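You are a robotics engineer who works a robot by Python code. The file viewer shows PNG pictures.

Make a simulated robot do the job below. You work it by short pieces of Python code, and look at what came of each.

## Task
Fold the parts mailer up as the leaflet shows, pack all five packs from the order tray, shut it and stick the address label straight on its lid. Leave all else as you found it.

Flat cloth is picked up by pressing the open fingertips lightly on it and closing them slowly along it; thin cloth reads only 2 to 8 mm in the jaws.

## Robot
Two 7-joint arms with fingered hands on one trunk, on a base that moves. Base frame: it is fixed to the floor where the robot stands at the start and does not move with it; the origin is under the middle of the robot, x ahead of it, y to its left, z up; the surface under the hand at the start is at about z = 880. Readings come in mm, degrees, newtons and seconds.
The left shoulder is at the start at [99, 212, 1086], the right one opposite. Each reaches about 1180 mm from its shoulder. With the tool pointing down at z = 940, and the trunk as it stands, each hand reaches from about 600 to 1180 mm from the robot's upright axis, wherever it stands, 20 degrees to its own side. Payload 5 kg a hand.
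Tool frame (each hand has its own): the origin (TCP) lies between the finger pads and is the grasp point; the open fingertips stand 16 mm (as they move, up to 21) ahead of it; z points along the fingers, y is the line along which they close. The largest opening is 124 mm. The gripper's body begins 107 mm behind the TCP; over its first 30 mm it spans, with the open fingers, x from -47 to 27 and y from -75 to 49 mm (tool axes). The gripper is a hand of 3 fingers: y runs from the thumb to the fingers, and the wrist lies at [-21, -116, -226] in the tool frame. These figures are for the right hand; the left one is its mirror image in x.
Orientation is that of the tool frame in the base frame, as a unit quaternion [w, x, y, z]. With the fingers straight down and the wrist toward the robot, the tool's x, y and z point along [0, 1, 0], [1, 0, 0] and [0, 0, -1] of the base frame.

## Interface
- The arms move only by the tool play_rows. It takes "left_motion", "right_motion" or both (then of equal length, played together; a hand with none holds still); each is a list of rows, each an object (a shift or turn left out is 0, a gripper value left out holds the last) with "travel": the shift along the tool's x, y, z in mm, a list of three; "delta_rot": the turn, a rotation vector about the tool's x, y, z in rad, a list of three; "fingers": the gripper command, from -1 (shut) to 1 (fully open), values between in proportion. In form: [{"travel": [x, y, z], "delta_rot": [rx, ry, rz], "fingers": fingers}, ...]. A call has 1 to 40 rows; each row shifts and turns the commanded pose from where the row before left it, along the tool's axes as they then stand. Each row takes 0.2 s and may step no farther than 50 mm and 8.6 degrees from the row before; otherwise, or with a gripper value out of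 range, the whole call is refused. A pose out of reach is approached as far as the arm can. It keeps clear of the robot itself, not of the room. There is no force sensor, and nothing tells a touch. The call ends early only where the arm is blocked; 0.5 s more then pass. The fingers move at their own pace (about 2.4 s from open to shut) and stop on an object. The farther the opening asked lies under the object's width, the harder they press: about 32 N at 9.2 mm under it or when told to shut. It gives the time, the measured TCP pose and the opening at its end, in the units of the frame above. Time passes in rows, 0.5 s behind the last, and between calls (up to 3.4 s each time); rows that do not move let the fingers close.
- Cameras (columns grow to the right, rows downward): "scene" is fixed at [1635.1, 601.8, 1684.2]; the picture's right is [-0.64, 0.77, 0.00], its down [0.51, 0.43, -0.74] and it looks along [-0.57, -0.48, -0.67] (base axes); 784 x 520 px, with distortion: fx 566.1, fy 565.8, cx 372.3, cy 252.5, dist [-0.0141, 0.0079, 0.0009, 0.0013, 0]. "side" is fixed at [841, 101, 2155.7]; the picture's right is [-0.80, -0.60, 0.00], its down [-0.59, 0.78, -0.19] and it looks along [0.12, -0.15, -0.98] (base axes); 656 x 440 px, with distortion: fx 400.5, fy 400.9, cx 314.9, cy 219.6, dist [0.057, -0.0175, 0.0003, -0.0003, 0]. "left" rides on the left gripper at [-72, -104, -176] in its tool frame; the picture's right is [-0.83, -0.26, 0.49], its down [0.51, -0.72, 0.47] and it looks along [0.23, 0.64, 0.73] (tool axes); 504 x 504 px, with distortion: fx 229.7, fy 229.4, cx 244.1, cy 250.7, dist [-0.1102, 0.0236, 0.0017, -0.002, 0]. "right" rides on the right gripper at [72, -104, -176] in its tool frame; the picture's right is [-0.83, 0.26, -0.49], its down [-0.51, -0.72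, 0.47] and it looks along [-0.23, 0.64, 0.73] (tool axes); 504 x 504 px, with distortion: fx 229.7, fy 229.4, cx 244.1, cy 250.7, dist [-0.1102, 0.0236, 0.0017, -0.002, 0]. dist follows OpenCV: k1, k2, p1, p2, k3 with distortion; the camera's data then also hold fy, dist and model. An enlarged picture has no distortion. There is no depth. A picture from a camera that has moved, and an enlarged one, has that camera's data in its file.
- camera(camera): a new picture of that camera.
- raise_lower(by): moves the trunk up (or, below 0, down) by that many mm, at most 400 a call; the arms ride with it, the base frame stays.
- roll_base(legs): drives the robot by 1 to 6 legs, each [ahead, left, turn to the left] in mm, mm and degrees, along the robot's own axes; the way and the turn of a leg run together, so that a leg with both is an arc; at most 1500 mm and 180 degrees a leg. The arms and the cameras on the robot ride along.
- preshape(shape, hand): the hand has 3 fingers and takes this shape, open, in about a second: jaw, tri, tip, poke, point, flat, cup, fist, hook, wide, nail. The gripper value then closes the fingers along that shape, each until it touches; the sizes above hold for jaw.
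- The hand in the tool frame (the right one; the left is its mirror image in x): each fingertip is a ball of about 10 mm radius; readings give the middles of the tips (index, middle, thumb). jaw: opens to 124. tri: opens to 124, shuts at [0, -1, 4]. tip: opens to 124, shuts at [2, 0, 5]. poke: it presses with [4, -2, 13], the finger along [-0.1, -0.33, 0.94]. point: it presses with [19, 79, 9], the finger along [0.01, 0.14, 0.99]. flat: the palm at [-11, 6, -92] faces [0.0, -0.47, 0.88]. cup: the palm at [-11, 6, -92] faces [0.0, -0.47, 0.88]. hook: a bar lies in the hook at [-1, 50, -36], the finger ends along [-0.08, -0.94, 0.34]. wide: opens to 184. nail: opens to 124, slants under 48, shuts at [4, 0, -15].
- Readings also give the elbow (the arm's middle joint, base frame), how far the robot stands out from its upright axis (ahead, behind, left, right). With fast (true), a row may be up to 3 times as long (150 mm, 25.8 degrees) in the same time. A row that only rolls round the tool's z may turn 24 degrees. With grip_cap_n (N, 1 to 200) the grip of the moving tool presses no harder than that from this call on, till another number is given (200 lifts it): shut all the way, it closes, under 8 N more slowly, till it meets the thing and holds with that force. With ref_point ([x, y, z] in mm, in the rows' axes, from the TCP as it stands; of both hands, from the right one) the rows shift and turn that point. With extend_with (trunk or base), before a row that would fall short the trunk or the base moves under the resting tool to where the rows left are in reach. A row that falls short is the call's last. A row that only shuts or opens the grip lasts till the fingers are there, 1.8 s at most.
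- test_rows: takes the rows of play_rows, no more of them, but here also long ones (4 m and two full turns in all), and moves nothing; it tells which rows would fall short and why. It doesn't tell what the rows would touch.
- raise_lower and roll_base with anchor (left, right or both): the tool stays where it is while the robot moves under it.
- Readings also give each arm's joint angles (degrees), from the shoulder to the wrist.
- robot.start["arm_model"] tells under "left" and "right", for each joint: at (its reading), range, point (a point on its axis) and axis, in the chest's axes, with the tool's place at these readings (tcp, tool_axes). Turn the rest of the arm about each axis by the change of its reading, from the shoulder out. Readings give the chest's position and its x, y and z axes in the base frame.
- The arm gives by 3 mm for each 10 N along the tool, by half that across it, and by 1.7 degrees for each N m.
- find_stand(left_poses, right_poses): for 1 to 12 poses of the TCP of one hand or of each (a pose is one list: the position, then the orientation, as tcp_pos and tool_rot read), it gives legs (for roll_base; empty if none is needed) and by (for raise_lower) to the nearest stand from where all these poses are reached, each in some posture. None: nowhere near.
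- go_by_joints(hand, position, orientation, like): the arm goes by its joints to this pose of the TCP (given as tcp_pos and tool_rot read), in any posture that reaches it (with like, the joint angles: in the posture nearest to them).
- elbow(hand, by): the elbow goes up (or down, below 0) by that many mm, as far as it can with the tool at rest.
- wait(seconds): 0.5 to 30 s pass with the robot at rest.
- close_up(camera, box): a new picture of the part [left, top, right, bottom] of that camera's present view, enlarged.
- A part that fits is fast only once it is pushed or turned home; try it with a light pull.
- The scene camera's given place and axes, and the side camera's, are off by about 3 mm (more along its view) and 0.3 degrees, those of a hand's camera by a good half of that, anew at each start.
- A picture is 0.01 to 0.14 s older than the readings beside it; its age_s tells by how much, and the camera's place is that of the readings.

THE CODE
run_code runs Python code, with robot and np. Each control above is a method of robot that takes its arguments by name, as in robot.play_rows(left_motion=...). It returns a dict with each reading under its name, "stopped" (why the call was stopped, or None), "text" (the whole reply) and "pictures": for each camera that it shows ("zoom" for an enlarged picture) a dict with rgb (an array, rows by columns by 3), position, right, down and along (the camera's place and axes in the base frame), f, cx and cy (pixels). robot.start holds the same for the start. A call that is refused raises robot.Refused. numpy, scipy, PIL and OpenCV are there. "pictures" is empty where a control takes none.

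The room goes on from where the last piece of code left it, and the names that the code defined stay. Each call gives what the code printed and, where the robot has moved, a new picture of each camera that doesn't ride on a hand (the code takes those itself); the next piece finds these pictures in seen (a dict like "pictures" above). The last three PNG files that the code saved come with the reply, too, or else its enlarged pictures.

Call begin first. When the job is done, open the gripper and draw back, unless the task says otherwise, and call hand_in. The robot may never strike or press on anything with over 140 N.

Request:
begin()

```text
The code runs in /workdir/runs/start0.
time_s: 0.0
left_tcp_pos: [602.1, 430.8, 1134.7]
left_tool_rot: [0.0, 0.707, 0.708, 0.0]
left_opening: 123.7
left_shape: jaw
left_fingertips: [[-9.5, 71.6, 3.9], [16.1, 71.1, 5.1], [-0.3, -72.1, 1.9]]
left_joint angles: [96.0, 66.9, -11.4, 118.6, 76.6, -111.1, 33.0]
left_elbow: [284.0, 649.3, 1018.8]
right_tcp_pos: [628.9, -145.1, 1107.0]
right_tool_rot: [0.002, 0.707, 0.707, 0.0]
right_opening: 123.6
right_shape: jaw
right_fingertips: [[8.5, 71.0, 3.7], [-15.7, 71.7, 5.2], [0.4, -72.0, 1.6]]
right_joint angles: [120.7, 43.6, -46.6, 125.6, -109.3, 115.0, -113.9]
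right_elbow: [462.5, -518.6, 1076.7]
trunk travel left (down, up): [-275.0, 288.0]
robot x, y, heading: [0.2, -0.4, 0.2]
stands out: [726.0, 297.0, 743.0, 616.0]
chest position: [82.9, -1.4, 1098.4]
chest axes: [[0.8074, 0.0, -0.59], [0.0, 1.0, 0.0], [0.59, 0.0, 0.8074]]
at 0 s; pictures: scene, side
```

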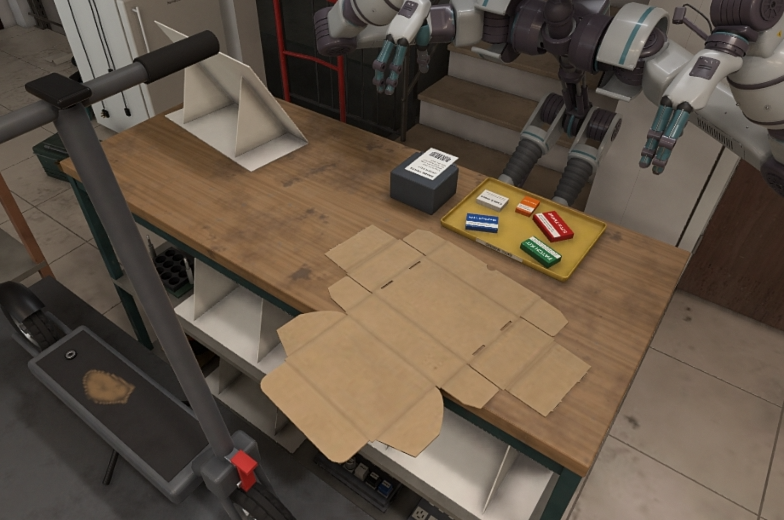

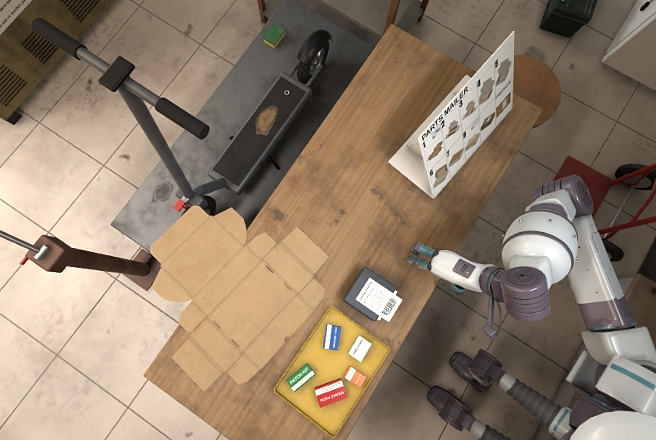

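```python
from PIL import Image
print(robot.start.keys())
print(robot.start['arm_model'])
r=robot.close_up(camera='side',box=[400,20,540,210])
Image.fromarray(r['pictures']['zoom']['rgb']).save('a.png')
print({k:v for k,v in r['pictures']['zoom'].items() if k!='rgb'}, r['pictures']['zoom']['rgb'].shape)
r=robot.camera(camera='right'); Image.fromarray(r['pictures']['right']['rgb']).save('b.png')
print({k:v for k,v in r['pictures']['right'].items() if k!='rgb'})
r=robot.camera(camera='left'); Image.fromarray(r['pictures']['left']['rgb']).save('c.png')
print(r['text'])
```

```text
dict_keys(['stopped', 'text', 'time_s', 'left_tcp_pos', 'left_tool_rot', 'left_opening', 'left_shape', 'left_fingertips', 'left_joint angles', 'left_elbow', 'right_tcp_pos', 'right_tool_rot', 'right_opening', 'right_shape', 'right_fingertips', 'right_joint angles', 'right_elbow', 'trunk travel left (down, up)', 'robot x, y, heading', 'stands out', 'chest position', 'chest axes', 'pictures', 'arm_model'])
{'left': {'at': [96.0, 66.86, -11.44, 118.57, 76.6, -111.1, 33.03], 'range': [[-66.0, 170.0], [-23.0, 147.0], [-147.0, 147.0], [2.0, 144.0], [-164.0, 164.0], [-115.0, 115.0], [-172.0, 172.0]], 'point': [[20.0, 127.9, 0.0], [20.0, 211.7, 0.0], [76.1, 343.7, 5.9], [209.8, 648.8, 55.3], [206.9, 604.7, 194.3], [171.6, 452.1, 450.5], [224.2, 452.1, 434.5]], 'axis': [[0.0, -1.0, 0.0], [-0.1045, 0.0, 0.9945], [-0.3909, -0.9195, -0.0411], [0.9171, -0.3852, -0.103], [0.1176, 0.5082, -0.8532], [-0.1581, -0.8386, -0.5213], [-0.957, 0.0001, 0.29]], 'slides': [False, False, False, False, False, False, False], 'tcp': [398.1, 430.7, 336.6], 'tool_axes': [[0.0, 1.0, -0.0005], [0.8076, 0.0003, 0.5898], [0.5898, -0.0004, -0.8076]]}, 'right': {'at': [120.71, 43.59, -46.56, 125.6, -109.31, 114.97, -113.9], 'range':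 [[-66.0, 170.0], [-23.0, 147.0], [-147.0, 147.0], [2.0, 144.0], [-164.0, 164.0], [-115.0, 115.0], [-172.0, 172.0]], 'point': [[20.0, -128.0, 0.0], [20.0, -211.7, 0.0], [109.4, -310.7, 53.1], [320.8, -522.7, 207.4], [298.5, -414.7, 302.7], [209.0, -165.8, 444.9], [261.6, -165.8, 429.0]], 'axis': [[0.0, -1.0, 0.0], [0.5106, 0.0, -0.8598], [0.6228, -0.6894, 0.3699], [-0.7784, -0.4981, 0.3821], [-0.2981, 0.8289, 0.4733], [-0.2641, 0.4049, -0.8754], [0.9574, 0.0, -0.2888]], 'slides': [False, False, False, False, False, False, False], 'tcp': [435.6, -144.4, 331.3], 'tool_axes': [[-0.0001, 1.0, -0.0003], [0.8068, 0.0002, 0.5908], [0.5908, -0.0002, -0.8068]]}}
{'position': array([ 841. ,  101. , 2155.7]), 'right': array([-0.7963, -0.6049,  0.    ]), 'down': array([-0.5935,  0.7813, -0.1932]), 'along': array([ 0.1169, -0.1539, -0.9812]), 'f': 949.8, 'cx': -34.5, 'cy': 466.3, 'age_s': 0.119} (444, 656, 3)
{'position': array([ 525.1,  -72. , 1283.8]), 'right': array([ 0.2629, -0.8294,  0.4929]), 'down': array([-0.7214, -0.5083, -0.4704]), 'along': array([ 0.6406, -0.2319, -0.732 ]), 'f': 229.7, 'cx': 244.1, 'cy': 250.7, 'fy': 229.4, 'dist': array([-0.1102,  0.0236,  0.0017, -0.002 ,  0.    ]), 'model': 'radial', 'age_s': 0.043}
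taken
at 0 s; pictures: a.png, b.png, c.png
```

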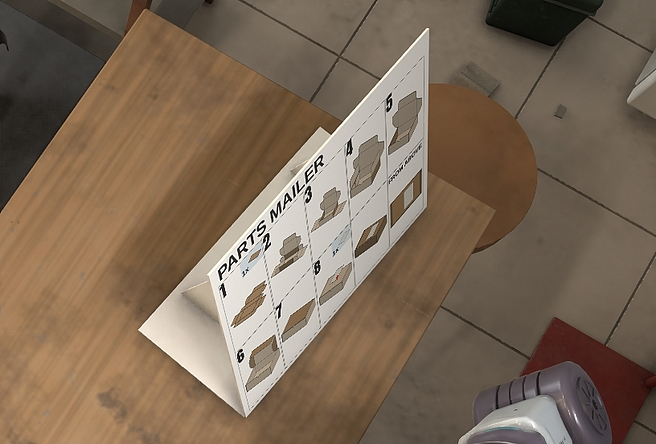

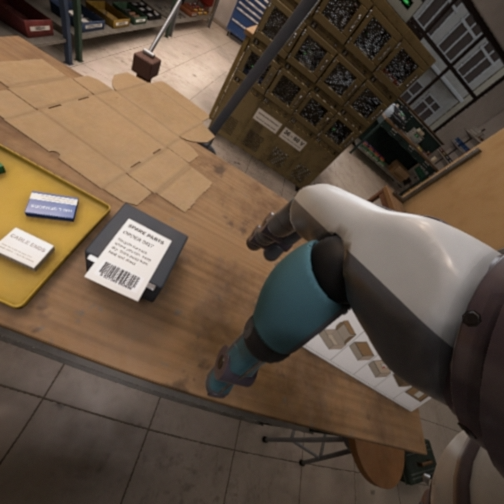

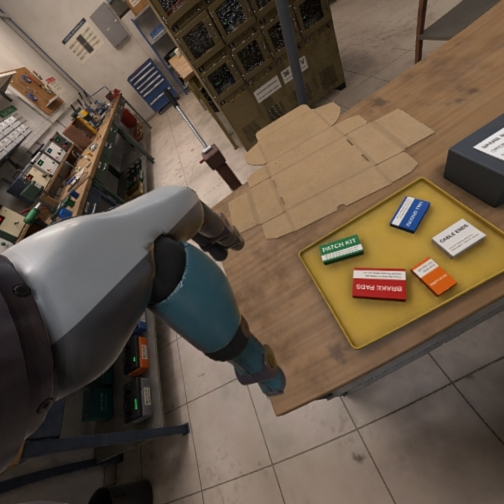

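```python
import cv2, numpy as np
from scipy.spatial.transform import Rotation as Rot
np.set_printoptions(precision=1,suppress=True,linewidth=160)
def Kd(p):
    K=np.array([[p['f'],0,p['cx']],[0,p.get('fy',p['f']),p['cy']],[0,0,1.]])
    d=np.array(p['dist'],float) if 'dist' in p and p['dist'] is not None else np.zeros(5)
    return K,d
def Rc(p):
    M=np.array([p['right'],p['down'],p['along']],float).T
    U,_,V=np.linalg.svd(M); return U@V
def ray(p,uv):
    K,d=Kd(p)
    n=cv2.undistortPointsIter(np.array([[uv]],float),K,d,None,None,(3,100,1e-9))[0,0]
    v=Rc(p)@np.array([n[0],n[1],1.]); return np.array(p['position'],float),v/np.linalg.norm(v)
def onz(p,uv,z=880):
    o,v=ray(p,uv); return o+v*(z-o[2])/v[2]
def onplane(p,uv,pt,n):
    o,v=ray(p,uv); n=np.array(n,float); return o+v*((np.array(pt)-o)@n)/(v@n)
def proj(p,X):
    K,d=Kd(p); X=np.atleast_2d(np.array(X,float))
    c=(X-np.array(p['position']))@Rc(p)
    return cv2.projectPoints(c,np.zeros(3),np.zeros(3),K,d)[0][:,0]
def tri(*obs):
    A=np.zeros((3,3));b=np.zeros(3)
    for p,uv in obs:
        o,v=ray(p,uv);M=np.eye(3)-np.outer(v,v);A+=M;b+=M@o
    X=np.linalg.solve(A,b)
    return X,[float(np.round(np.linalg.norm(np.cross(X-ray(p,uv)[0],ray(p,uv)[1])),1)) for p,uv in obs]
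def save(p,name):
    Image.fromarray(p['rgb'] if isinstance(p,dict) else p).save(name)
def cam(c,name=None):
    p=robot.camera(camera=c)['pictures'][c]
    if name: save(p,name)
    return p
def zoom(c,box,name=None):
    p=robot.close_up(camera=c,box=[int(b) for b in box])['pictures']['zoom']
    if name: save(p,name)
    return p
def rectify(p,O,ex,ey,w,h,s=1.0):
    # image of plane: pixel (i,j) -> O+ex*i/s+ey*j/s
    ii,jj=np.meshgrid(np.arange(int(w*s)),np.arange(int(h*s)))
    X=np.array(O,float)+ii[...,None]/s*np.array(ex,float)+jj[...,None]/s*np.array(ey,float)
    c=(X-np.array(p['position']))@Rc(p)
    K,d=Kd(p)
    x=c[...,0]/c[...,2];y=c[...,1]/c[...,2];r2=x*x+y*y
    k=1+d[0]*r2+d[1]*r2*r2+d[4]*r2**3
    xd=x*k+2*d[2]*x*y+d[3]*(r2+2*x*x); yd=y*k+d[2]*(r2+2*y*y)+2*d[3]*x*y
    u=(K[0,0]*xd+K[0,2]).astype(np.float32);v=(K[1,1]*yd+K[1,2]).astype(np.float32)
    u[c[...,2]<=0]=-1
    return cv2.remap(p['rgb'],u,v,cv2.INTER_CUBIC)
def top(p,x0,x1,y0,y1,z=880,s=1.0,grid=50):
    # up = +x, left=+y
    im=rectify(p,[x1,y1,z],[0,-1,0],[-1,0,0],y1-y0,x1-x0,s).copy()
    if grid:
        ov=im.copy()
        for x in range(int(np.ceil(x0/grid))*grid,int(x1)+1,grid):
            j=int((x1-x)*s); cv2.line(ov,(0,j),(im.shape[1],j),(0,255,255),1)
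        for y in range(int(np.ceil(y0/grid))*grid,int(y1)+1,grid):
            i=int((y1-y)*s); cv2.line(ov,(i,0),(i,im.shape[0]),(0,255,255),1)
        im=cv2.addWeighted(im,0.75,ov,0.25,0)
        for x in range(int(np.ceil(x0/grid))*grid,int(x1)+1,grid):
            j=int((x1-x)*s); cv2.putText(im,str(x),(0,j-2),0,0.35,(255,255,255),1)
        for y in range(int(np.ceil(y0/grid))*grid,int(y1)+1,grid):
            i=int((y1-y)*s); cv2.putText(im,str(y),(i+2,10),0,0.35,(255,255,255),1)
    return im
S0=robot.start['pictures']['scene'];D0=robot.start['pictures']['side']
print({k:v for k,v in S0.items() if k!='rgb'})
print('table corners',tri((S0,(585,476)),(D0,(144,375))), tri((S0,(61,164)),(D0,(392,25))))
print('leaflet top',tri((S0,(156,21)),(D0,(515,31))),tri((S0,(247,68)),(D0,(420,137))))
print('leaflet base',tri((S0,(308,143)),(D0,(435,198))),tri((S0,(251,170)),(D0,(388,160))))
save(top(D0,500,1400,-900,700,s=0.8,grid=100),'a.png')
z=zoom('side',[130,190,420,440]); save(top(z,550,1350,-100,600,s=1.3),'b.png')
z2=zoom('scene',[240,130,640,480]); save(top(z2,550,1350,-100,600,s=1.3),'c.png')
```

```text
{'position': array([1635.1,  601.8, 1684.2]), 'right': array([-0.6,  0.8,  0. ]), 'down': array([ 0.5,  0.4, -0.7]), 'along': array([-0.6, -0.5, -0.7]), 'f': 566.1, 'cx': 372.3, 'cy': 252.5, 'fy': 565.8, 'dist': array([-0.,  0.,  0.,  0.,  0.]), 'model': 'radial', 'age_s': 0.1}
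table corners (array([1116.2,  587. ,  865.1]), [0.5, 0.5]) (array([1198.1, -821.5,  877.3]), [2.9, 2.9])
leaflet top (array([ 839.1, -808.6, 1148.7]), [4.2, 4.2]) (array([ 872.6, -404.7, 1142.5]), [2.2, 2.2])
leaflet base (array([ 722.4, -388.6,  884.5]), [3.7, 3.7]) (array([ 917. , -397.6,  894.2]), [5.3, 5.3])
at 0 s; pictures: a.png, b.png, c.png
```

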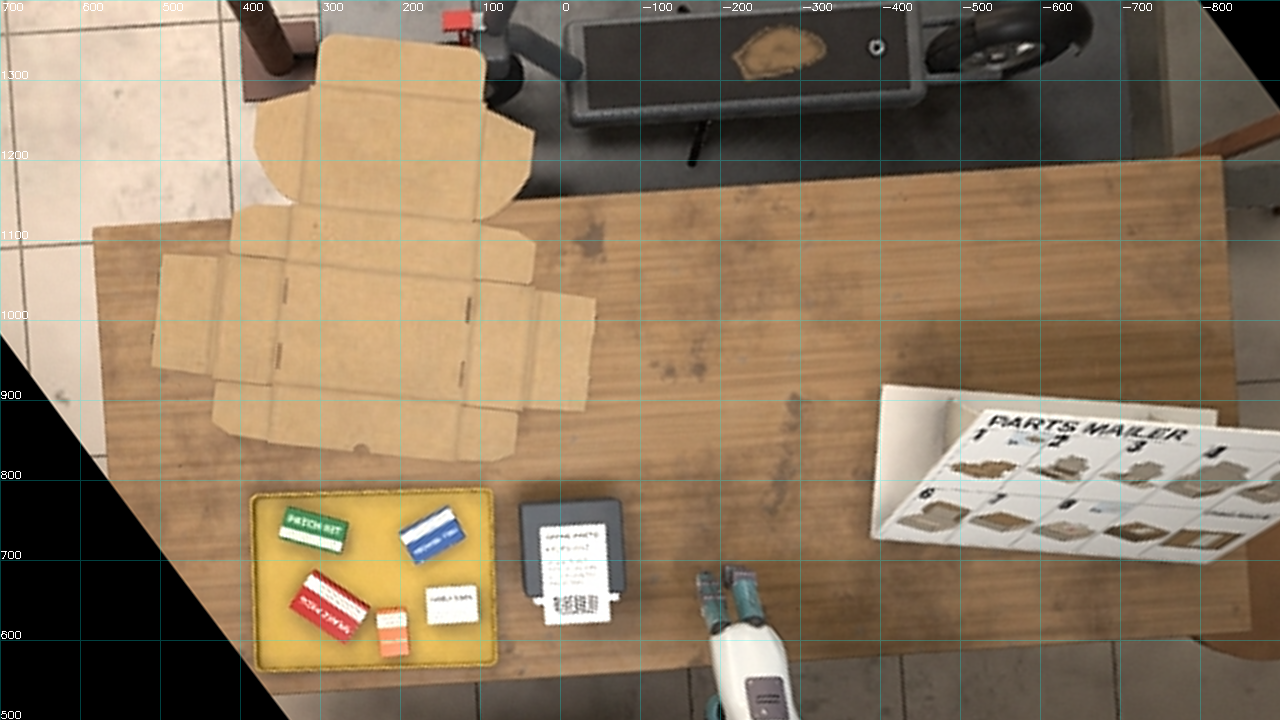

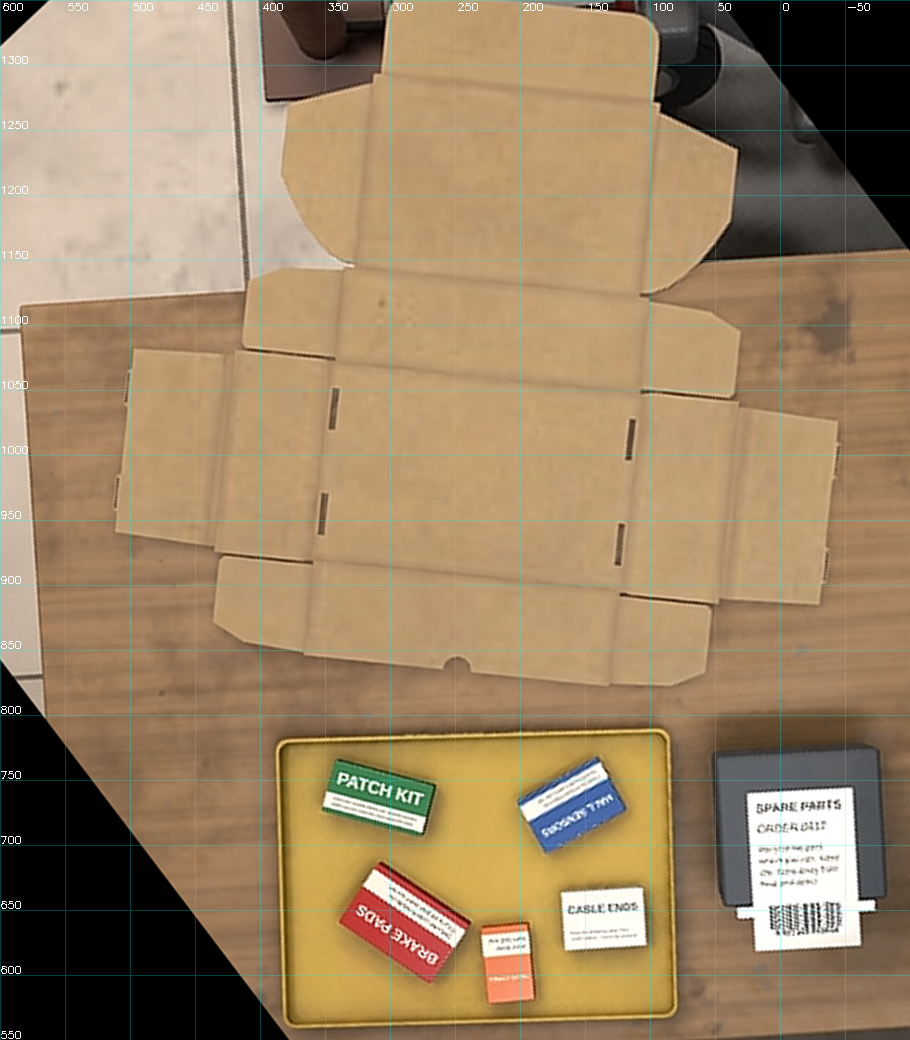

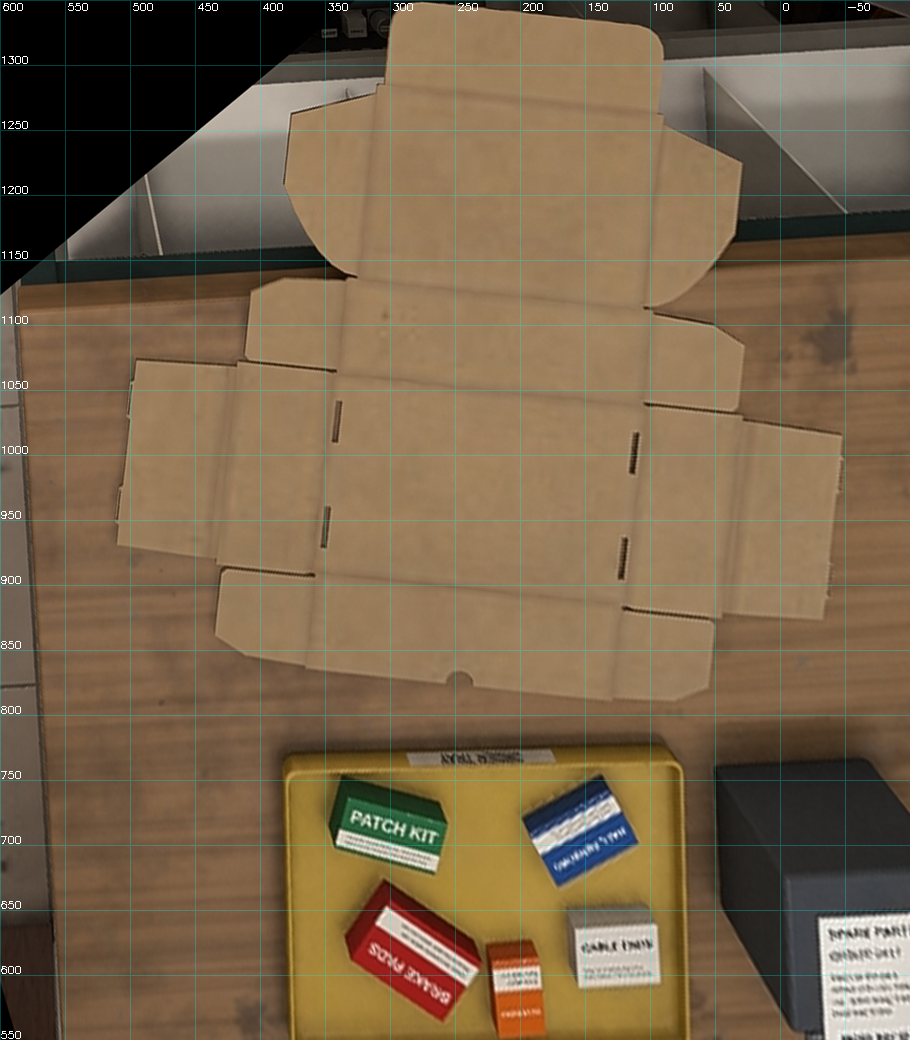

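```python
import time
def q2R(q): return Rot.from_quat([q[1],q[2],q[3],q[0]]).as_matrix()
def R2q(R):
    q=Rot.from_matrix(R).as_quat(); return [float(q[3]),float(q[0]),float(q[1]),float(q[2])]
def unit(v): v=np.array(v,float); return v/np.linalg.norm(v)
def Rzy(z,y):
    z=unit(z); y=np.array(y,float); y=unit(y-z*(y@z)); return np.array([np.cross(y,z),y,z]).T
def rot(axis,deg): return Rot.from_rotvec(unit(axis)*np.radians(deg)).as_matrix()
ST={'r':robot.start}
CMD={}
def meas(h): r=ST['r']; return np.array(r[h+'_tcp_pos'],float),q2R(r[h+'_tool_rot'])
def sync(hs=('left','right')):
    for h in hs: CMD[h]=meas(h)
sync()
def upd(r):
    if 'left_tcp_pos' in r: ST['r']=r
    return r
def show(full=False):
    r=ST['r']
    for h in ('left','right'):
        p,R=meas(h); 
        e=p-CMD[h][0]; a=np.degrees(np.linalg.norm(Rot.from_matrix(R@CMD[h][1].T).as_rotvec()))
        print(h,p,'err',e,round(a,1),'open',r[h+'_opening'],r[h+'_shape'],'J',r[h+'_joint angles'],'elb',r[h+'_elbow'])
    print('t',r['time_s'],'stopped',r.get('stopped'),'base',r['robot x, y, heading'],'chest',r['chest position'])
def interp(a,b,t):
    rv=Rot.from_matrix(a[1].T@b[1]).as_rotvec()
    return a[0]+(b[0]-a[0])*t, a[1]@Rot.from_rotvec(rv*t).as_matrix()
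def torows(start,poses):
    rows=[];p,R=start
    for w in poses:
        d={'travel':[float(x) for x in R.T@(w[0]-p)],'delta_rot':[float(x) for x in Rot.from_matrix(R.T@w[1]).as_rotvec()]}
        if len(w)>2 and w[2] is not None: d['fingers']=float(w[2])
        rows.append(d);p,R=w[0],w[1]
    return rows
def dense(L=None,R=None,step=30,astep=7):
    # L,R lists of waypoints (p,R[,f]) of equal length
    W={h:w for h,w in (('left',L),('right',R)) if w is not None}
    out={h:[] for h in W};cur={h:CMD[h] for h in W}
    n=len(next(iter(W.values())))
    for i in range(n):
        k=1;tg={}
        for h in W:
            w=W[h][i]
            p=cur[h][0] if w is None or w[0] is None else np.array(w[0],float)
            Rm=cur[h][1] if w is None or len(w)<2 or w[1] is None else w[1]
            tg[h]=(p,Rm,w[2] if w is not None and len(w)>2 else None)
            k=max(k,int(np.ceil(np.linalg.norm(p-cur[h][0])/step-1e-6)),int(np.ceil(np.degrees(np.linalg.norm(Rot.from_matrix(cur[h][1].T@Rm).as_rotvec()))/astep-1e-6)))
        for h in W:
            for j in range(1,k+1):
                out[h].append(interp(cur[h],tg[h],j/k)+(tg[h][2],))
            cur[h]=tg[h][:2]
    return out
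def go(L=None,R=None,step=30,astep=7,quiet=False,**kw):
    if isinstance(L,tuple): L=[L]
    if isinstance(R,tuple): R=[R]
    out=dense(L,R,step,astep); n=len(next(iter(out.values())))
    for i in range(0,n,40):
        a={h+'_motion':torows(CMD[h],out[h][i:i+40]) for h in out}
        r=upd(robot.play_rows(**a,**kw))
        for h in out: CMD[h]=out[h][i:i+40][-1][:2]
        if r['stopped']:
            print('STOPPED',r['stopped']); show(); sync(list(out)); return False
    if not quiet: show()
    return True
def test(L=None,R=None,step=1000,astep=170):
    if isinstance(L,tuple): L=[L]
    if isinstance(R,tuple): R=[R]
    out=dense(L,R,step,astep)
    a={h+'_motion':torows(CMD[h],out[h][:40]) for h in out}
    r=robot.test_rows(**a); print(r['text']); return r
CAMT={'right':(np.array([72,-104,-176.]),np.array([[-0.83,0.26,-0.49],[-0.51,-0.72,0.47],[-0.23,0.64,0.73]]).T),
      'left':(np.array([-72,-104,-176.]),np.array([[-0.83,-0.26,0.49],[0.51,-0.72,0.47],[0.23,0.64,0.73]]).T)}
for h in CAMT:
    p=cam(h);P,Rm=meas(h); CAMT[h]=(Rm.T@(p['position']-P),Rm.T@Rc(p)); print(CAMT[h][0])
def toolforcam(h,pos,look,down):
    a=unit(np.array(look,float)-pos);d=np.array(down,float);d=unit(d-a*(a@d));C=np.array([np.cross(d,a),d,a]).T
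    Rm=C@CAMT[h][1].T; return np.array(pos,float)-Rm@CAMT[h][0],Rm
RD=Rzy([0,0,-1],[1,0,0])
P,Rm=toolforcam('right',np.array([500,-520,1220.]),[760,-700,900],[-0.6,-0.6,-0.6])
print(P,np.round(Rm,2)*100)
test(R=(P,Rm))
print(proj(dict(cam('right'),position=P+Rm@CAMT['right'][0],right=(Rm@CAMT['right'][1])[:,0],down=(Rm@CAMT['right'][1])[:,1],along=(Rm@CAMT['right'][1])[:,2]),[[722,-389,880],[700,-810,880],[872,-405,1142],[840,-808,1145]]))
```

```text
[  72.6 -103.3 -177.3]
[ -72.2 -103.3 -177. ]
[ 587.1 -627.5 1051.9] [[ 11.  99.  -4.]
 [ 98. -12. -13.]
 [-14.  -3. -99.]]
every row is in reach
right fingertips at the last pose, as now bent (base frame): [[660.0, -627.0, 1045.0], [658.0, -651.0, 1048.0], [517.0, -618.0, 1052.0]]
[[ 67.6 176.7]
 [274.3 302.5]
 [184.4 -33.3]
 [389.4 189.1]]
at 0 s; pictures: scene, side
```

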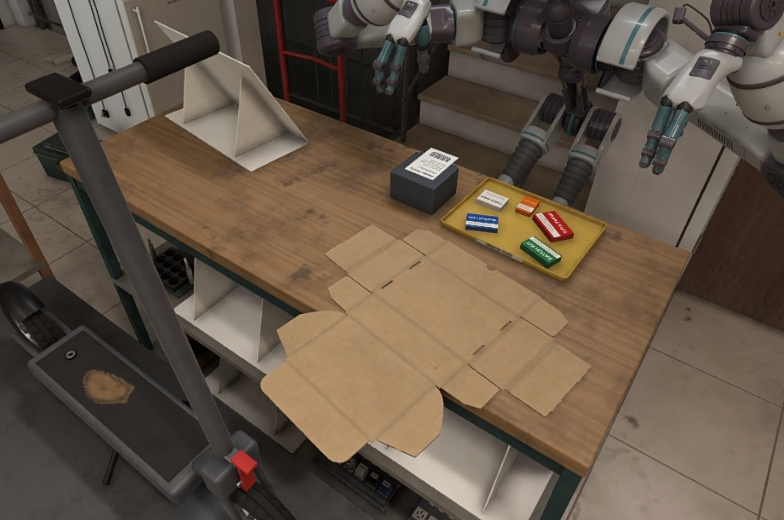

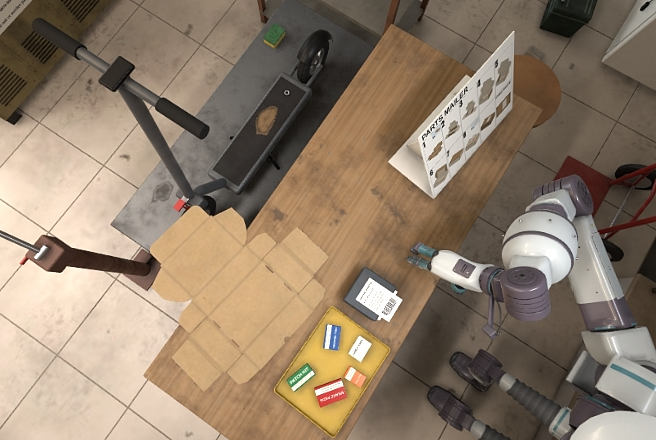

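```python
Rv=rot([0,1,0],-12)@RD
go(R=[([570,-400,1090],RD),([590,-690,1060],Rv)])
p=cam('right','a.png')
ex=unit([700-722,-810+389,0]); ey=unit(np.array([722,-389,880])-np.array([872,-405,1142])); ey=unit(ey-ex*(ex@ey))
O=np.array([872,-405,1142])-ex*20-ey*20
save(rectify(p,O,ex,ey,470,350,2.2),'b.png')
```

```text
left [ 601.7  431.3 1134.8] err [-0.4  0.5  0.1] 0.0 open 123.8 jaw J [95.9, 66.8, -11.4, 118.6, 76.6, -111.1, 33.0] elb [284.0, 649.3, 1018.8]
right [ 587.8 -654.2 1063.7] err [-2.2 35.8  3.7] 1.4 open 123.8 jaw J [133.4, 102.9, -73.5, 108.4, -89.3, 65.5, -172.7] elb [26.0, -686.5, 1087.7]
t 4.9 stopped None base [0.2, -0.4, 0.2] chest [82.4, -1.0, 1098.8]
at 5 s; pictures: scene, side, a.png, b.png
```

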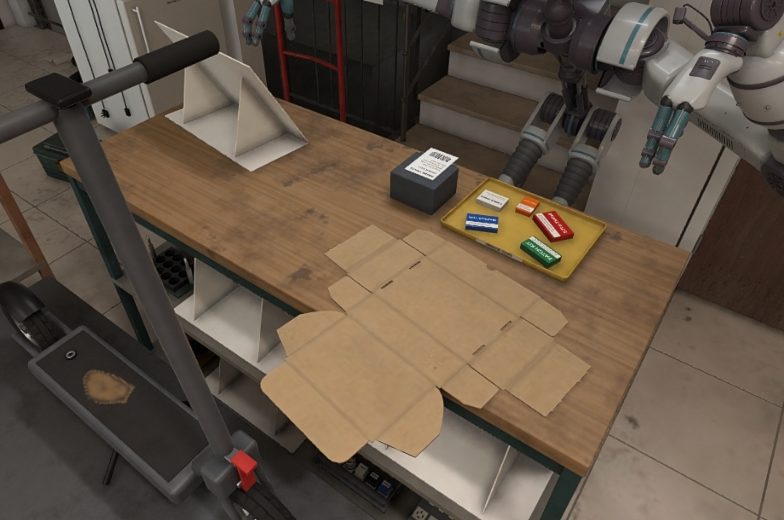

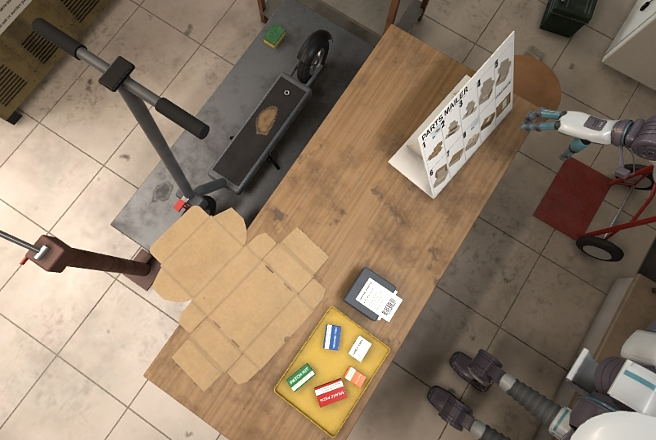

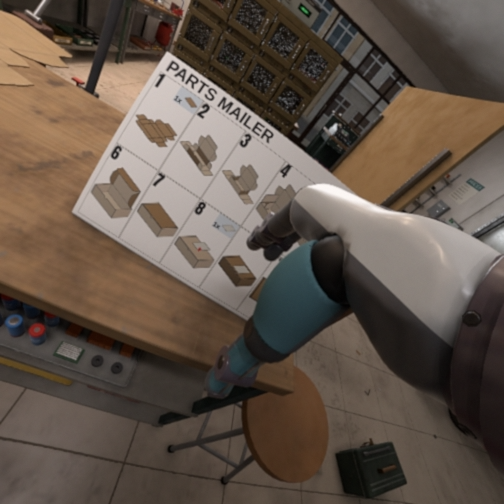

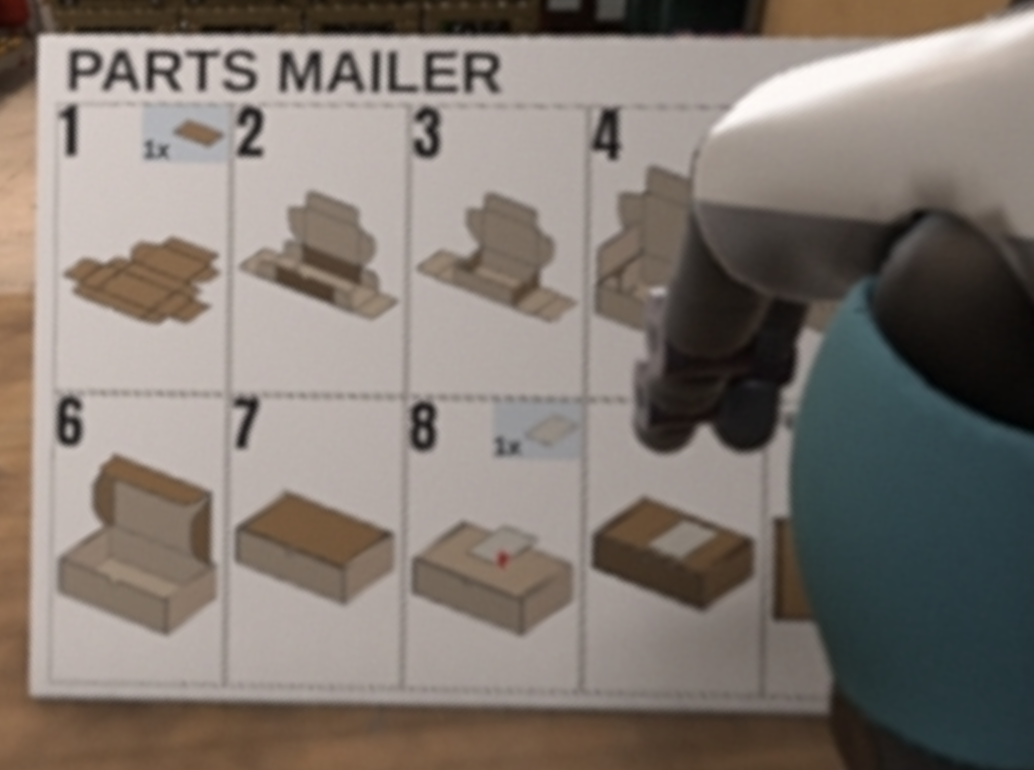

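```python
print(ST['r']['text'])
sync()
z=zoom('right',[110,70,310,220]); save(rectify(z,O+ey*45,ex,ey,340,135,4),'a.png')
z=zoom('right',[70,130,280,310]); save(rectify(z,O+ey*175,ex,ey,340,135,4),'b.png')
P,Rm=meas('right')
go(R=[(P+[0,0,0],rot([0,0,1],-30)@Rm)])
p=cam('right','c.png')
```

```text
time_s: 4.9
left_tcp_pos: [601.7, 431.3, 1134.8]
left_tool_rot: [0.0, 0.707, 0.708, 0.0]
left_opening: 123.8
left_shape: jaw
left_fingertips: [[-9.5, 71.6, 3.9], [16.1, 71.1, 5.1], [-0.3, -72.1, 1.9]]
left_joint angles: [95.9, 66.8, -11.4, 118.6, 76.6, -111.1, 33.0]
left_elbow: [284.0, 649.3, 1018.8]
right_tcp_pos: [587.8, -654.2, 1063.7]
right_tool_rot: [0.065, 0.707, 0.701, 0.067]
right_opening: 123.8
right_shape: jaw
right_fingertips: [[8.5, 71.0, 3.7], [-15.7, 71.7, 5.2], [0.4, -72.0, 1.6]]
right_joint angles: [133.4, 102.9, -73.5, 108.4, -89.3, 65.5, -172.7]
right_elbow: [26.0, -686.5, 1087.7]
right hand out of reach, approached as far as the arm can: row 19 (row 19: joint 7 at its end (1 is at the shoulder); short by 33.0 mm and 1.0 degrees)
right joints allow a turn about the tool's z of: [80.0, 0.0]
trunk travel left (down, up): [-275.0, 288.0]
robot x, y, heading: [0.2, -0.4, 0.2]
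stands out: [698.0, 297.0, 743.0, 778.0]
chest position: [82.4, -1.0, 1098.8]
chest axes: [[0.8078, -0.0002, -0.5895], [-0.0001, 1.0, -0.0004], [0.5895, 0.0003, 0.8078]]
left [ 602.5  430.9 1134.5] err [ 0.8 -0.4 -0.3] 0.0 open 123.5 jaw J [95.6, 66.9, -11.3, 118.7, 76.5, -110.9, 33.0] elb [282.4, 649.0, 1019.1]
right [ 589.9 -655.1 1063.7] err [ 2.1 -0.9  0. ] 0.4 open 123.8 jaw J [131.8, 100.3, -71.7, 116.6, -114.3, 78.3, -134.0] elb [45.3, -690.4, 1094.2]
t 6.3 stopped None base [0.2, -0.4, 0.2] chest [83.3, 1.8, 1100.9]
at 6 s; pictures: scene, side, a.png, b.png, c.png
```

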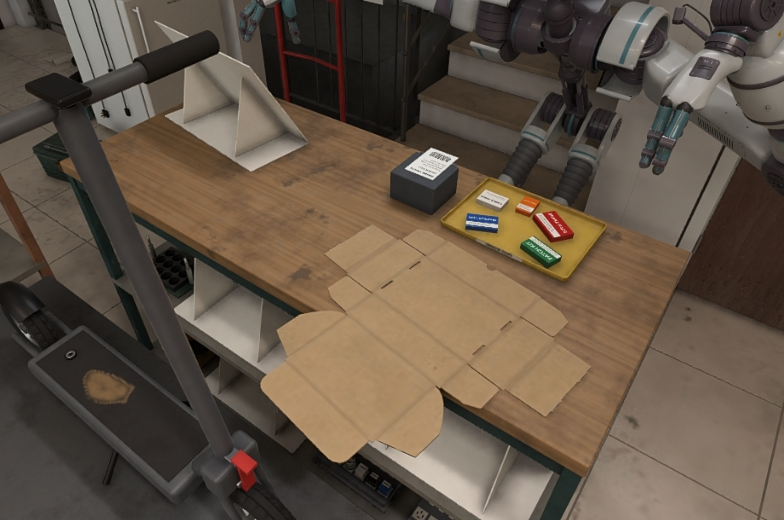

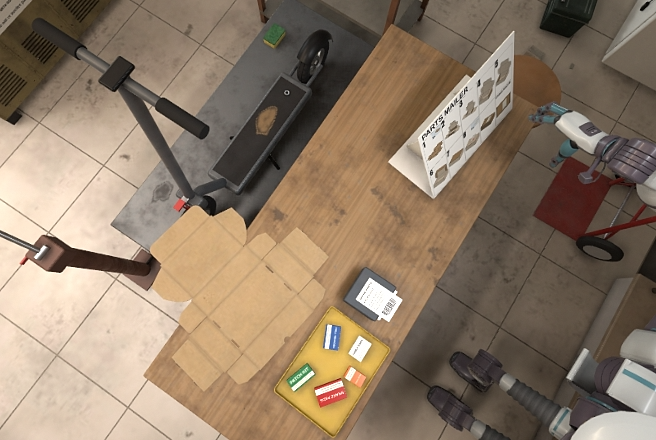

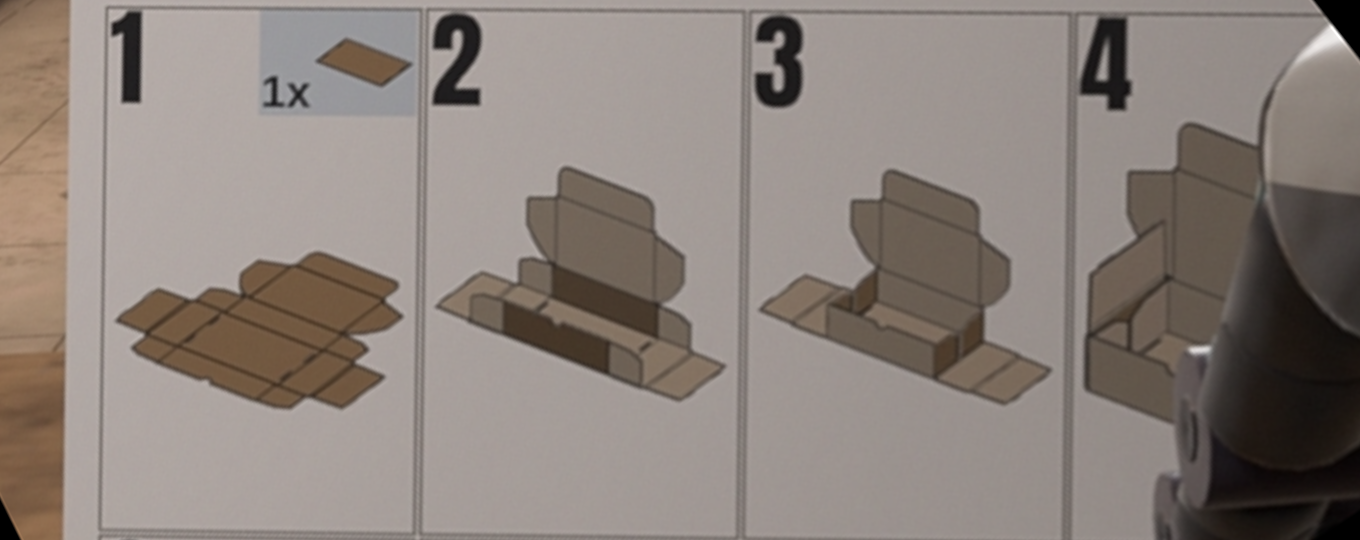

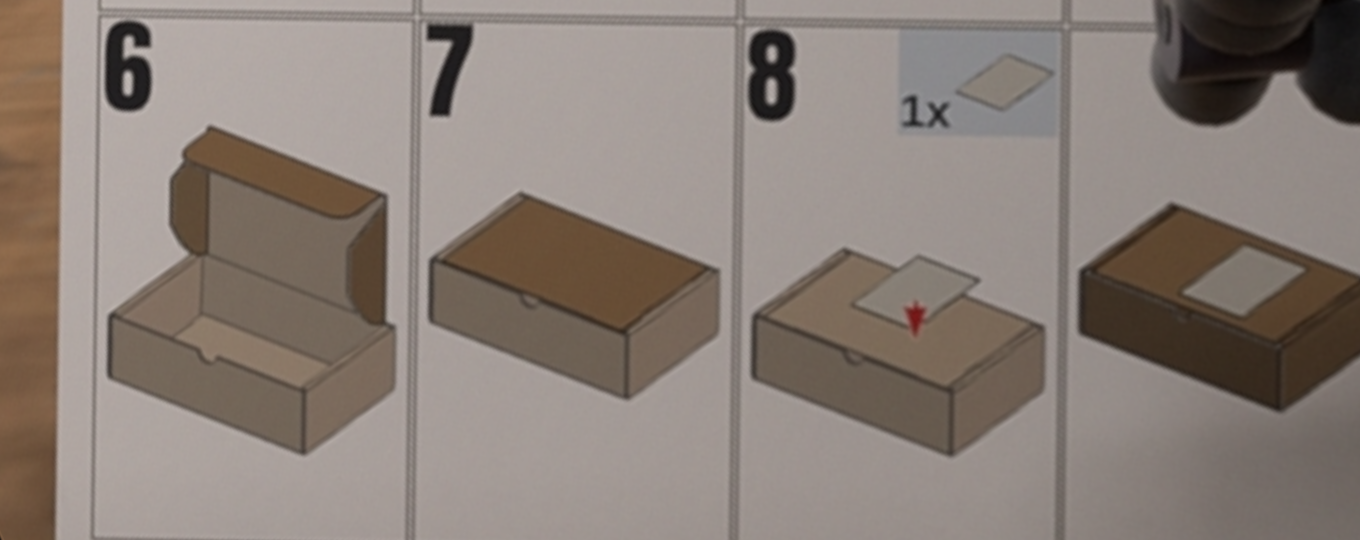

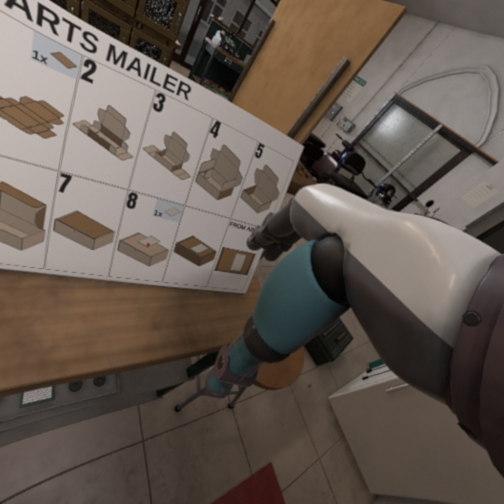

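```python
z=zoom('right',[185,115,300,230]); save(rectify(z,O+ey*45+ex*240,ex,ey,220,145,6),'a.png')
z=zoom('right',[160,195,275,310]); save(rectify(z,O+ey*175+ex*240,ex,ey,220,145,6),'b.png')
```

```text
at 6 s; pictures: a.png, b.png
```

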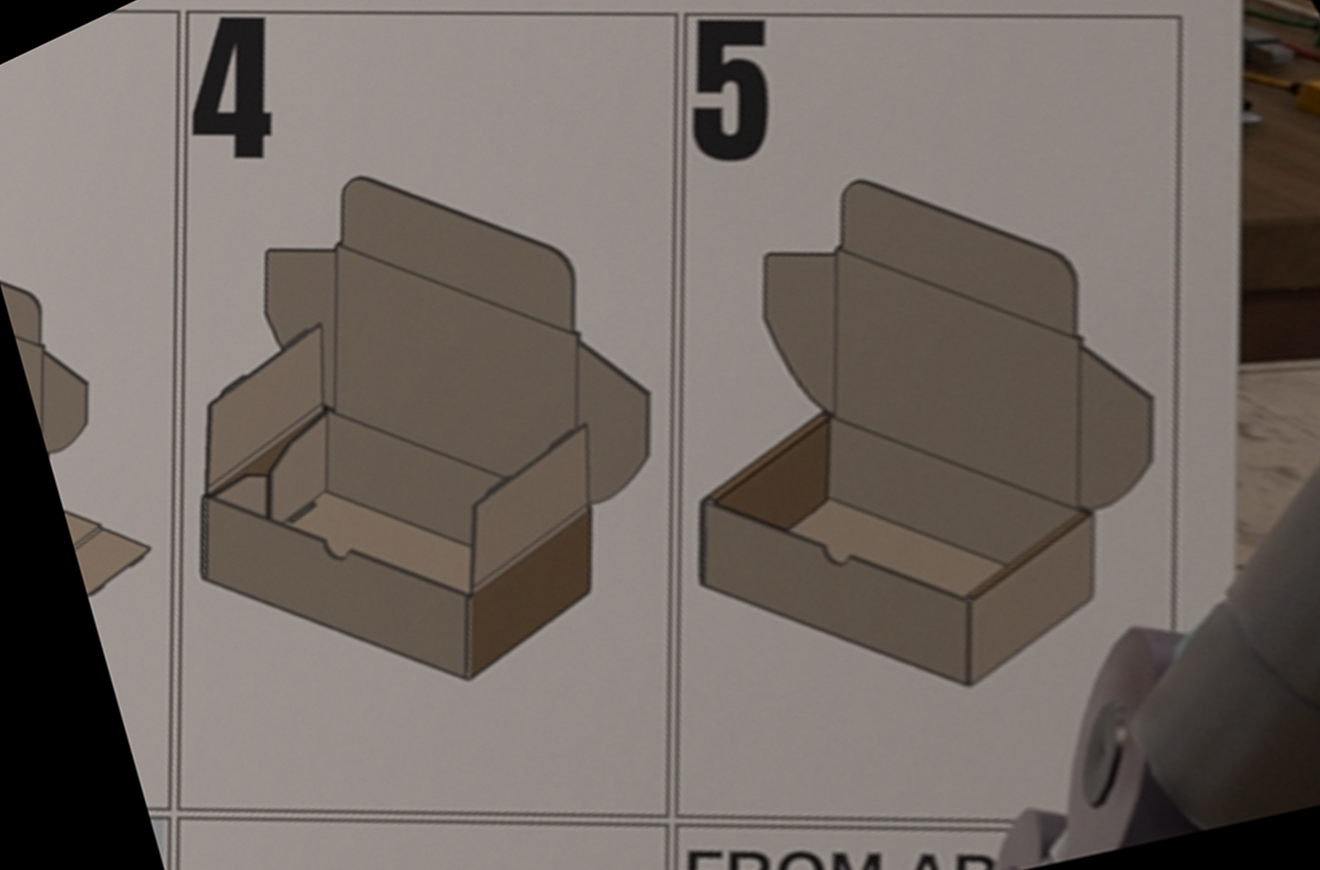

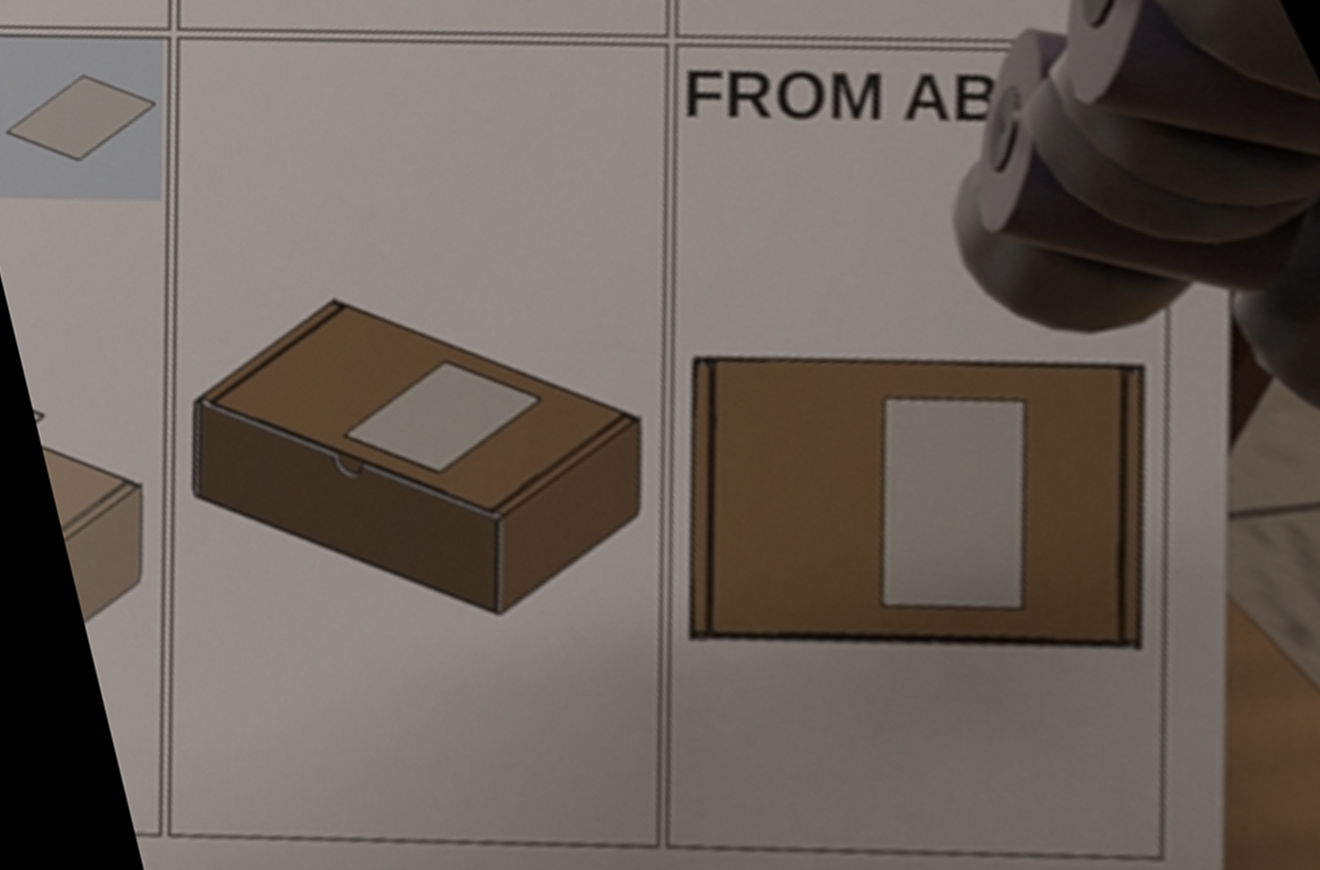

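```python
AM=robot.start['arm_model']
def chest(r=None):
    r=r or ST['r']; A=np.array(r['chest axes'],float).T; U,_,V=np.linalg.svd(A); return np.array(r['chest position'],float),U@V
def fk(h,q,ch=None,full=False):
    m=AM[h]; c,A=ch or chest()
    Rt=np.eye(3);t=np.zeros(3);pts=[];axs=[]
    for i in range(7):
        a=np.array(m['axis'][i]);p=np.array(m['point'][i])
        pts.append(c+A@(Rt@p+t));axs.append(A@Rt@a)
        Ri=rot(a,q[i]-m['at'][i]); t=Rt@(p-Ri@p)+t; Rt=Rt@Ri
    P=c+A@(Rt@np.array(m['tcp'])+t); Rm=A@Rt@np.array(m['tool_axes']).T
    return (P,Rm,np.array(pts),np.array(axs)) if full else (P,Rm)
P,Rm=fk('right',ST['r']['right_joint angles']);print(P,meas('right')[0],np.round(Rm-meas('right')[1],3).max())
def ik(h,P,Rm,q0,ch=None,it=80,qref=None,wn=0.05):
    rg=np.array(AM[h]['range']);q=np.array(q0,float);mid=rg.mean(1);half=(rg[:,1]-rg[:,0])/2
    for k in range(it):
        p,Rr,pts,axs=fk(h,q,ch,True)
        e=np.r_[(P-p)/300,Rot.from_matrix(Rm@Rr.T).as_rotvec()]
        J=np.vstack([np.cross(axs,p-pts).T/300,axs.T])
        Jp=J.T@np.linalg.inv(J@J.T+1e-3*np.eye(6))
        g=-((q-mid)/half)**5*wn*4 if qref is None else np.radians(np.array(qref)-q)*0.2
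        if k>it-8: g=g*0
        dq=Jp@e+(np.eye(7)-Jp@J)@g
        dq*=min(1,0.3/max(1e-9,np.abs(dq).max()))
        q=np.clip(q+np.degrees(dq),rg[:,0]+1,rg[:,1]-1)
    p,Rr,pts,axs=fk(h,q,ch,True)
    return q,np.linalg.norm(P-p)+300*np.linalg.norm(Rot.from_matrix(Rm@Rr.T).as_rotvec()),pts[3]
go(R=[([600,-400,1100],rot([0,0,1],-10)@RD),([640,-230,1120],RD)])
r=upd(robot.raise_lower(by=100)); sync(); show(); print(r['chest axes'],r['trunk travel left (down, up)'])
```

```text
[ 590.  -654.1 1064.7] [ 589.9 -655.1 1063.7] 0.002
left [ 601.9  429.1 1136.1] err [ 0.2 -2.2  1.3] 0.0 open 123.6 jaw J [96.1, 66.7, -11.3, 118.5, 76.5, -111.3, 33.0] elb [288.1, 649.3, 1015.7]
right [ 644.7 -233.9 1118.4] err [ 4.7 -3.9 -1.6] 0.4 open 123.9 jaw J [137.8, 60.6, -67.1, 122.9, -100.2, 97.3, -120.8] elb [352.2, -610.0, 1154.1]
t 9.9 stopped None base [0.2, -0.4, 0.2] chest [83.3, -0.7, 1096.8]
left [ 603.6  430.1 1233.2] err [0. 0. 0.] 0.0 open 123.6 jaw J [93.7, 65.5, -14.3, 116.4, 75.2, -111.1, 32.1] elb [280.4, 642.3, 1115.4]
right [ 646.1 -232.1 1218. ] err [0. 0. 0.] 0.0 open 123.9 jaw J [119.2, 54.9, -50.4, 120.5, -105.9, 105.9, -124.0] elb [379.8, -585.4, 1193.6]
t 11.6 stopped None base [0.2, -0.4, 0.2] chest [65.8, 1.7, 1191.8]
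[[0.8554, 0.0, -0.518], [0.0, 1.0, -0.0001], [0.518, 0.0, 0.8554]] [-375.0, 188.0]
at 12 s; pictures: scene, side
```

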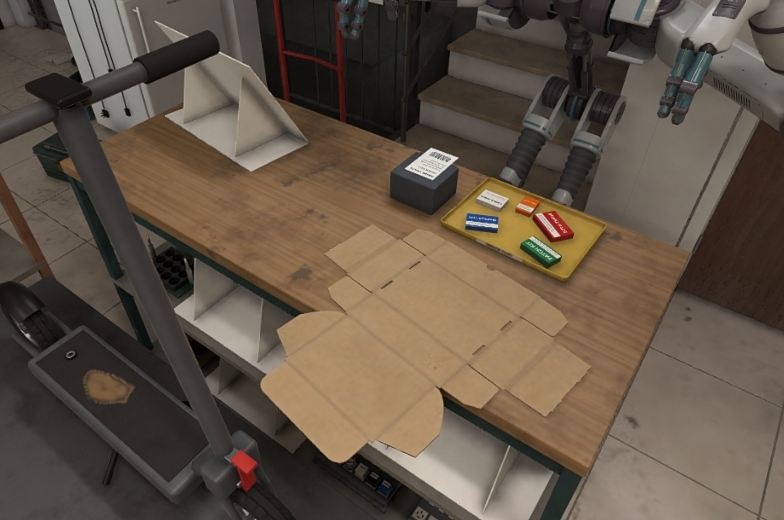

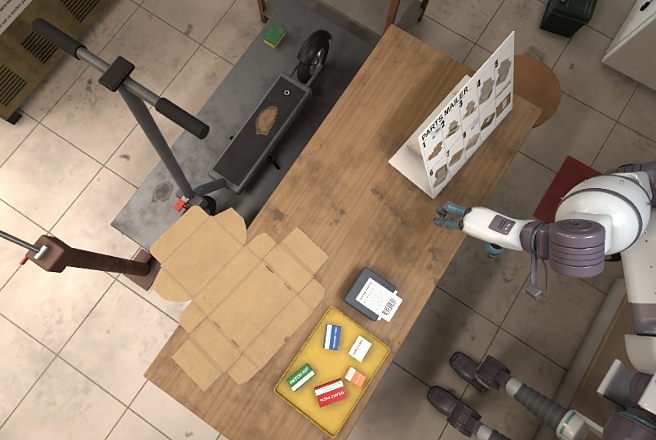

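```python
print('scooter bar',tri((S0,(214,41)),(D0,(204,133))), tri((S0,(58,88)),(D0,(118,72))))
r=upd(robot.roll_base(legs=[[100,300,-6]])); sync(); show(); print(r['text'])
cam('left','a.png');cam('right','b.png')
```

```text
scooter bar (array([1210.2,  -21.5, 1402. ]), [2.7, 2.7]) (array([1418.8,  -14.8, 1416.8]), [2.3, 2.3])
left [ 755.9  663.8 1234. ] err [0. 0. 0.] 0.0 open 123.6 jaw J [93.8, 65.5, -14.3, 116.4, 75.2, -111.2, 32.1] elb [459.2, 906.0, 1114.3]
right [ 730.3   -1.1 1218.4] err [0. 0. 0.] 0.0 open 123.9 jaw J [119.3, 54.9, -50.4, 120.5, -105.8, 105.9, -124.0] elb [432.2, -327.3, 1193.8]
t 15.3 stopped None base [111.0, 298.1, -5.9] chest [177.4, 289.8, 1191.2]
time_s: 15.3
left_tcp_pos: [755.9, 663.8, 1234.0]
left_tool_rot: [0.0, 0.742, 0.67, 0.0]
left_opening: 123.6
left_shape: jaw
left_fingertips: [[-9.5, 71.6, 3.9], [15.7, 71.5, 5.0], [-0.3, -72.1, 1.9]]
left_joint angles: [93.8, 65.5, -14.3, 116.4, 75.2, -111.2, 32.1]
left_elbow: [459.2, 906.0, 1114.3]
right_tcp_pos: [730.3, -1.1, 1218.4]
right_tool_rot: [0.0, 0.744, 0.669, -0.001]
right_opening: 123.9
right_shape: jaw
right_fingertips: [[8.5, 71.0, 3.7], [-15.7, 71.7, 5.2], [0.4, -72.0, 1.6]]
right_joint angles: [119.3, 54.9, -50.4, 120.5, -105.8, 105.9, -124.0]
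right_elbow: [432.2, -327.3, 1193.8]
trunk travel left (down, up): [-376.0, 188.0]
robot x, y, heading: [111.0, 298.1, -5.9]
stands out: [741.0, 278.0, 738.0, 680.0]
chest position: [177.4, 289.8, 1191.2]
chest axes: [[0.851, -0.0872, -0.5179], [0.1017, 0.9948, -0.0004], [0.5153, -0.0523, 0.8554]]
at 15 s; pictures: scene, side, a.png, b.png
```

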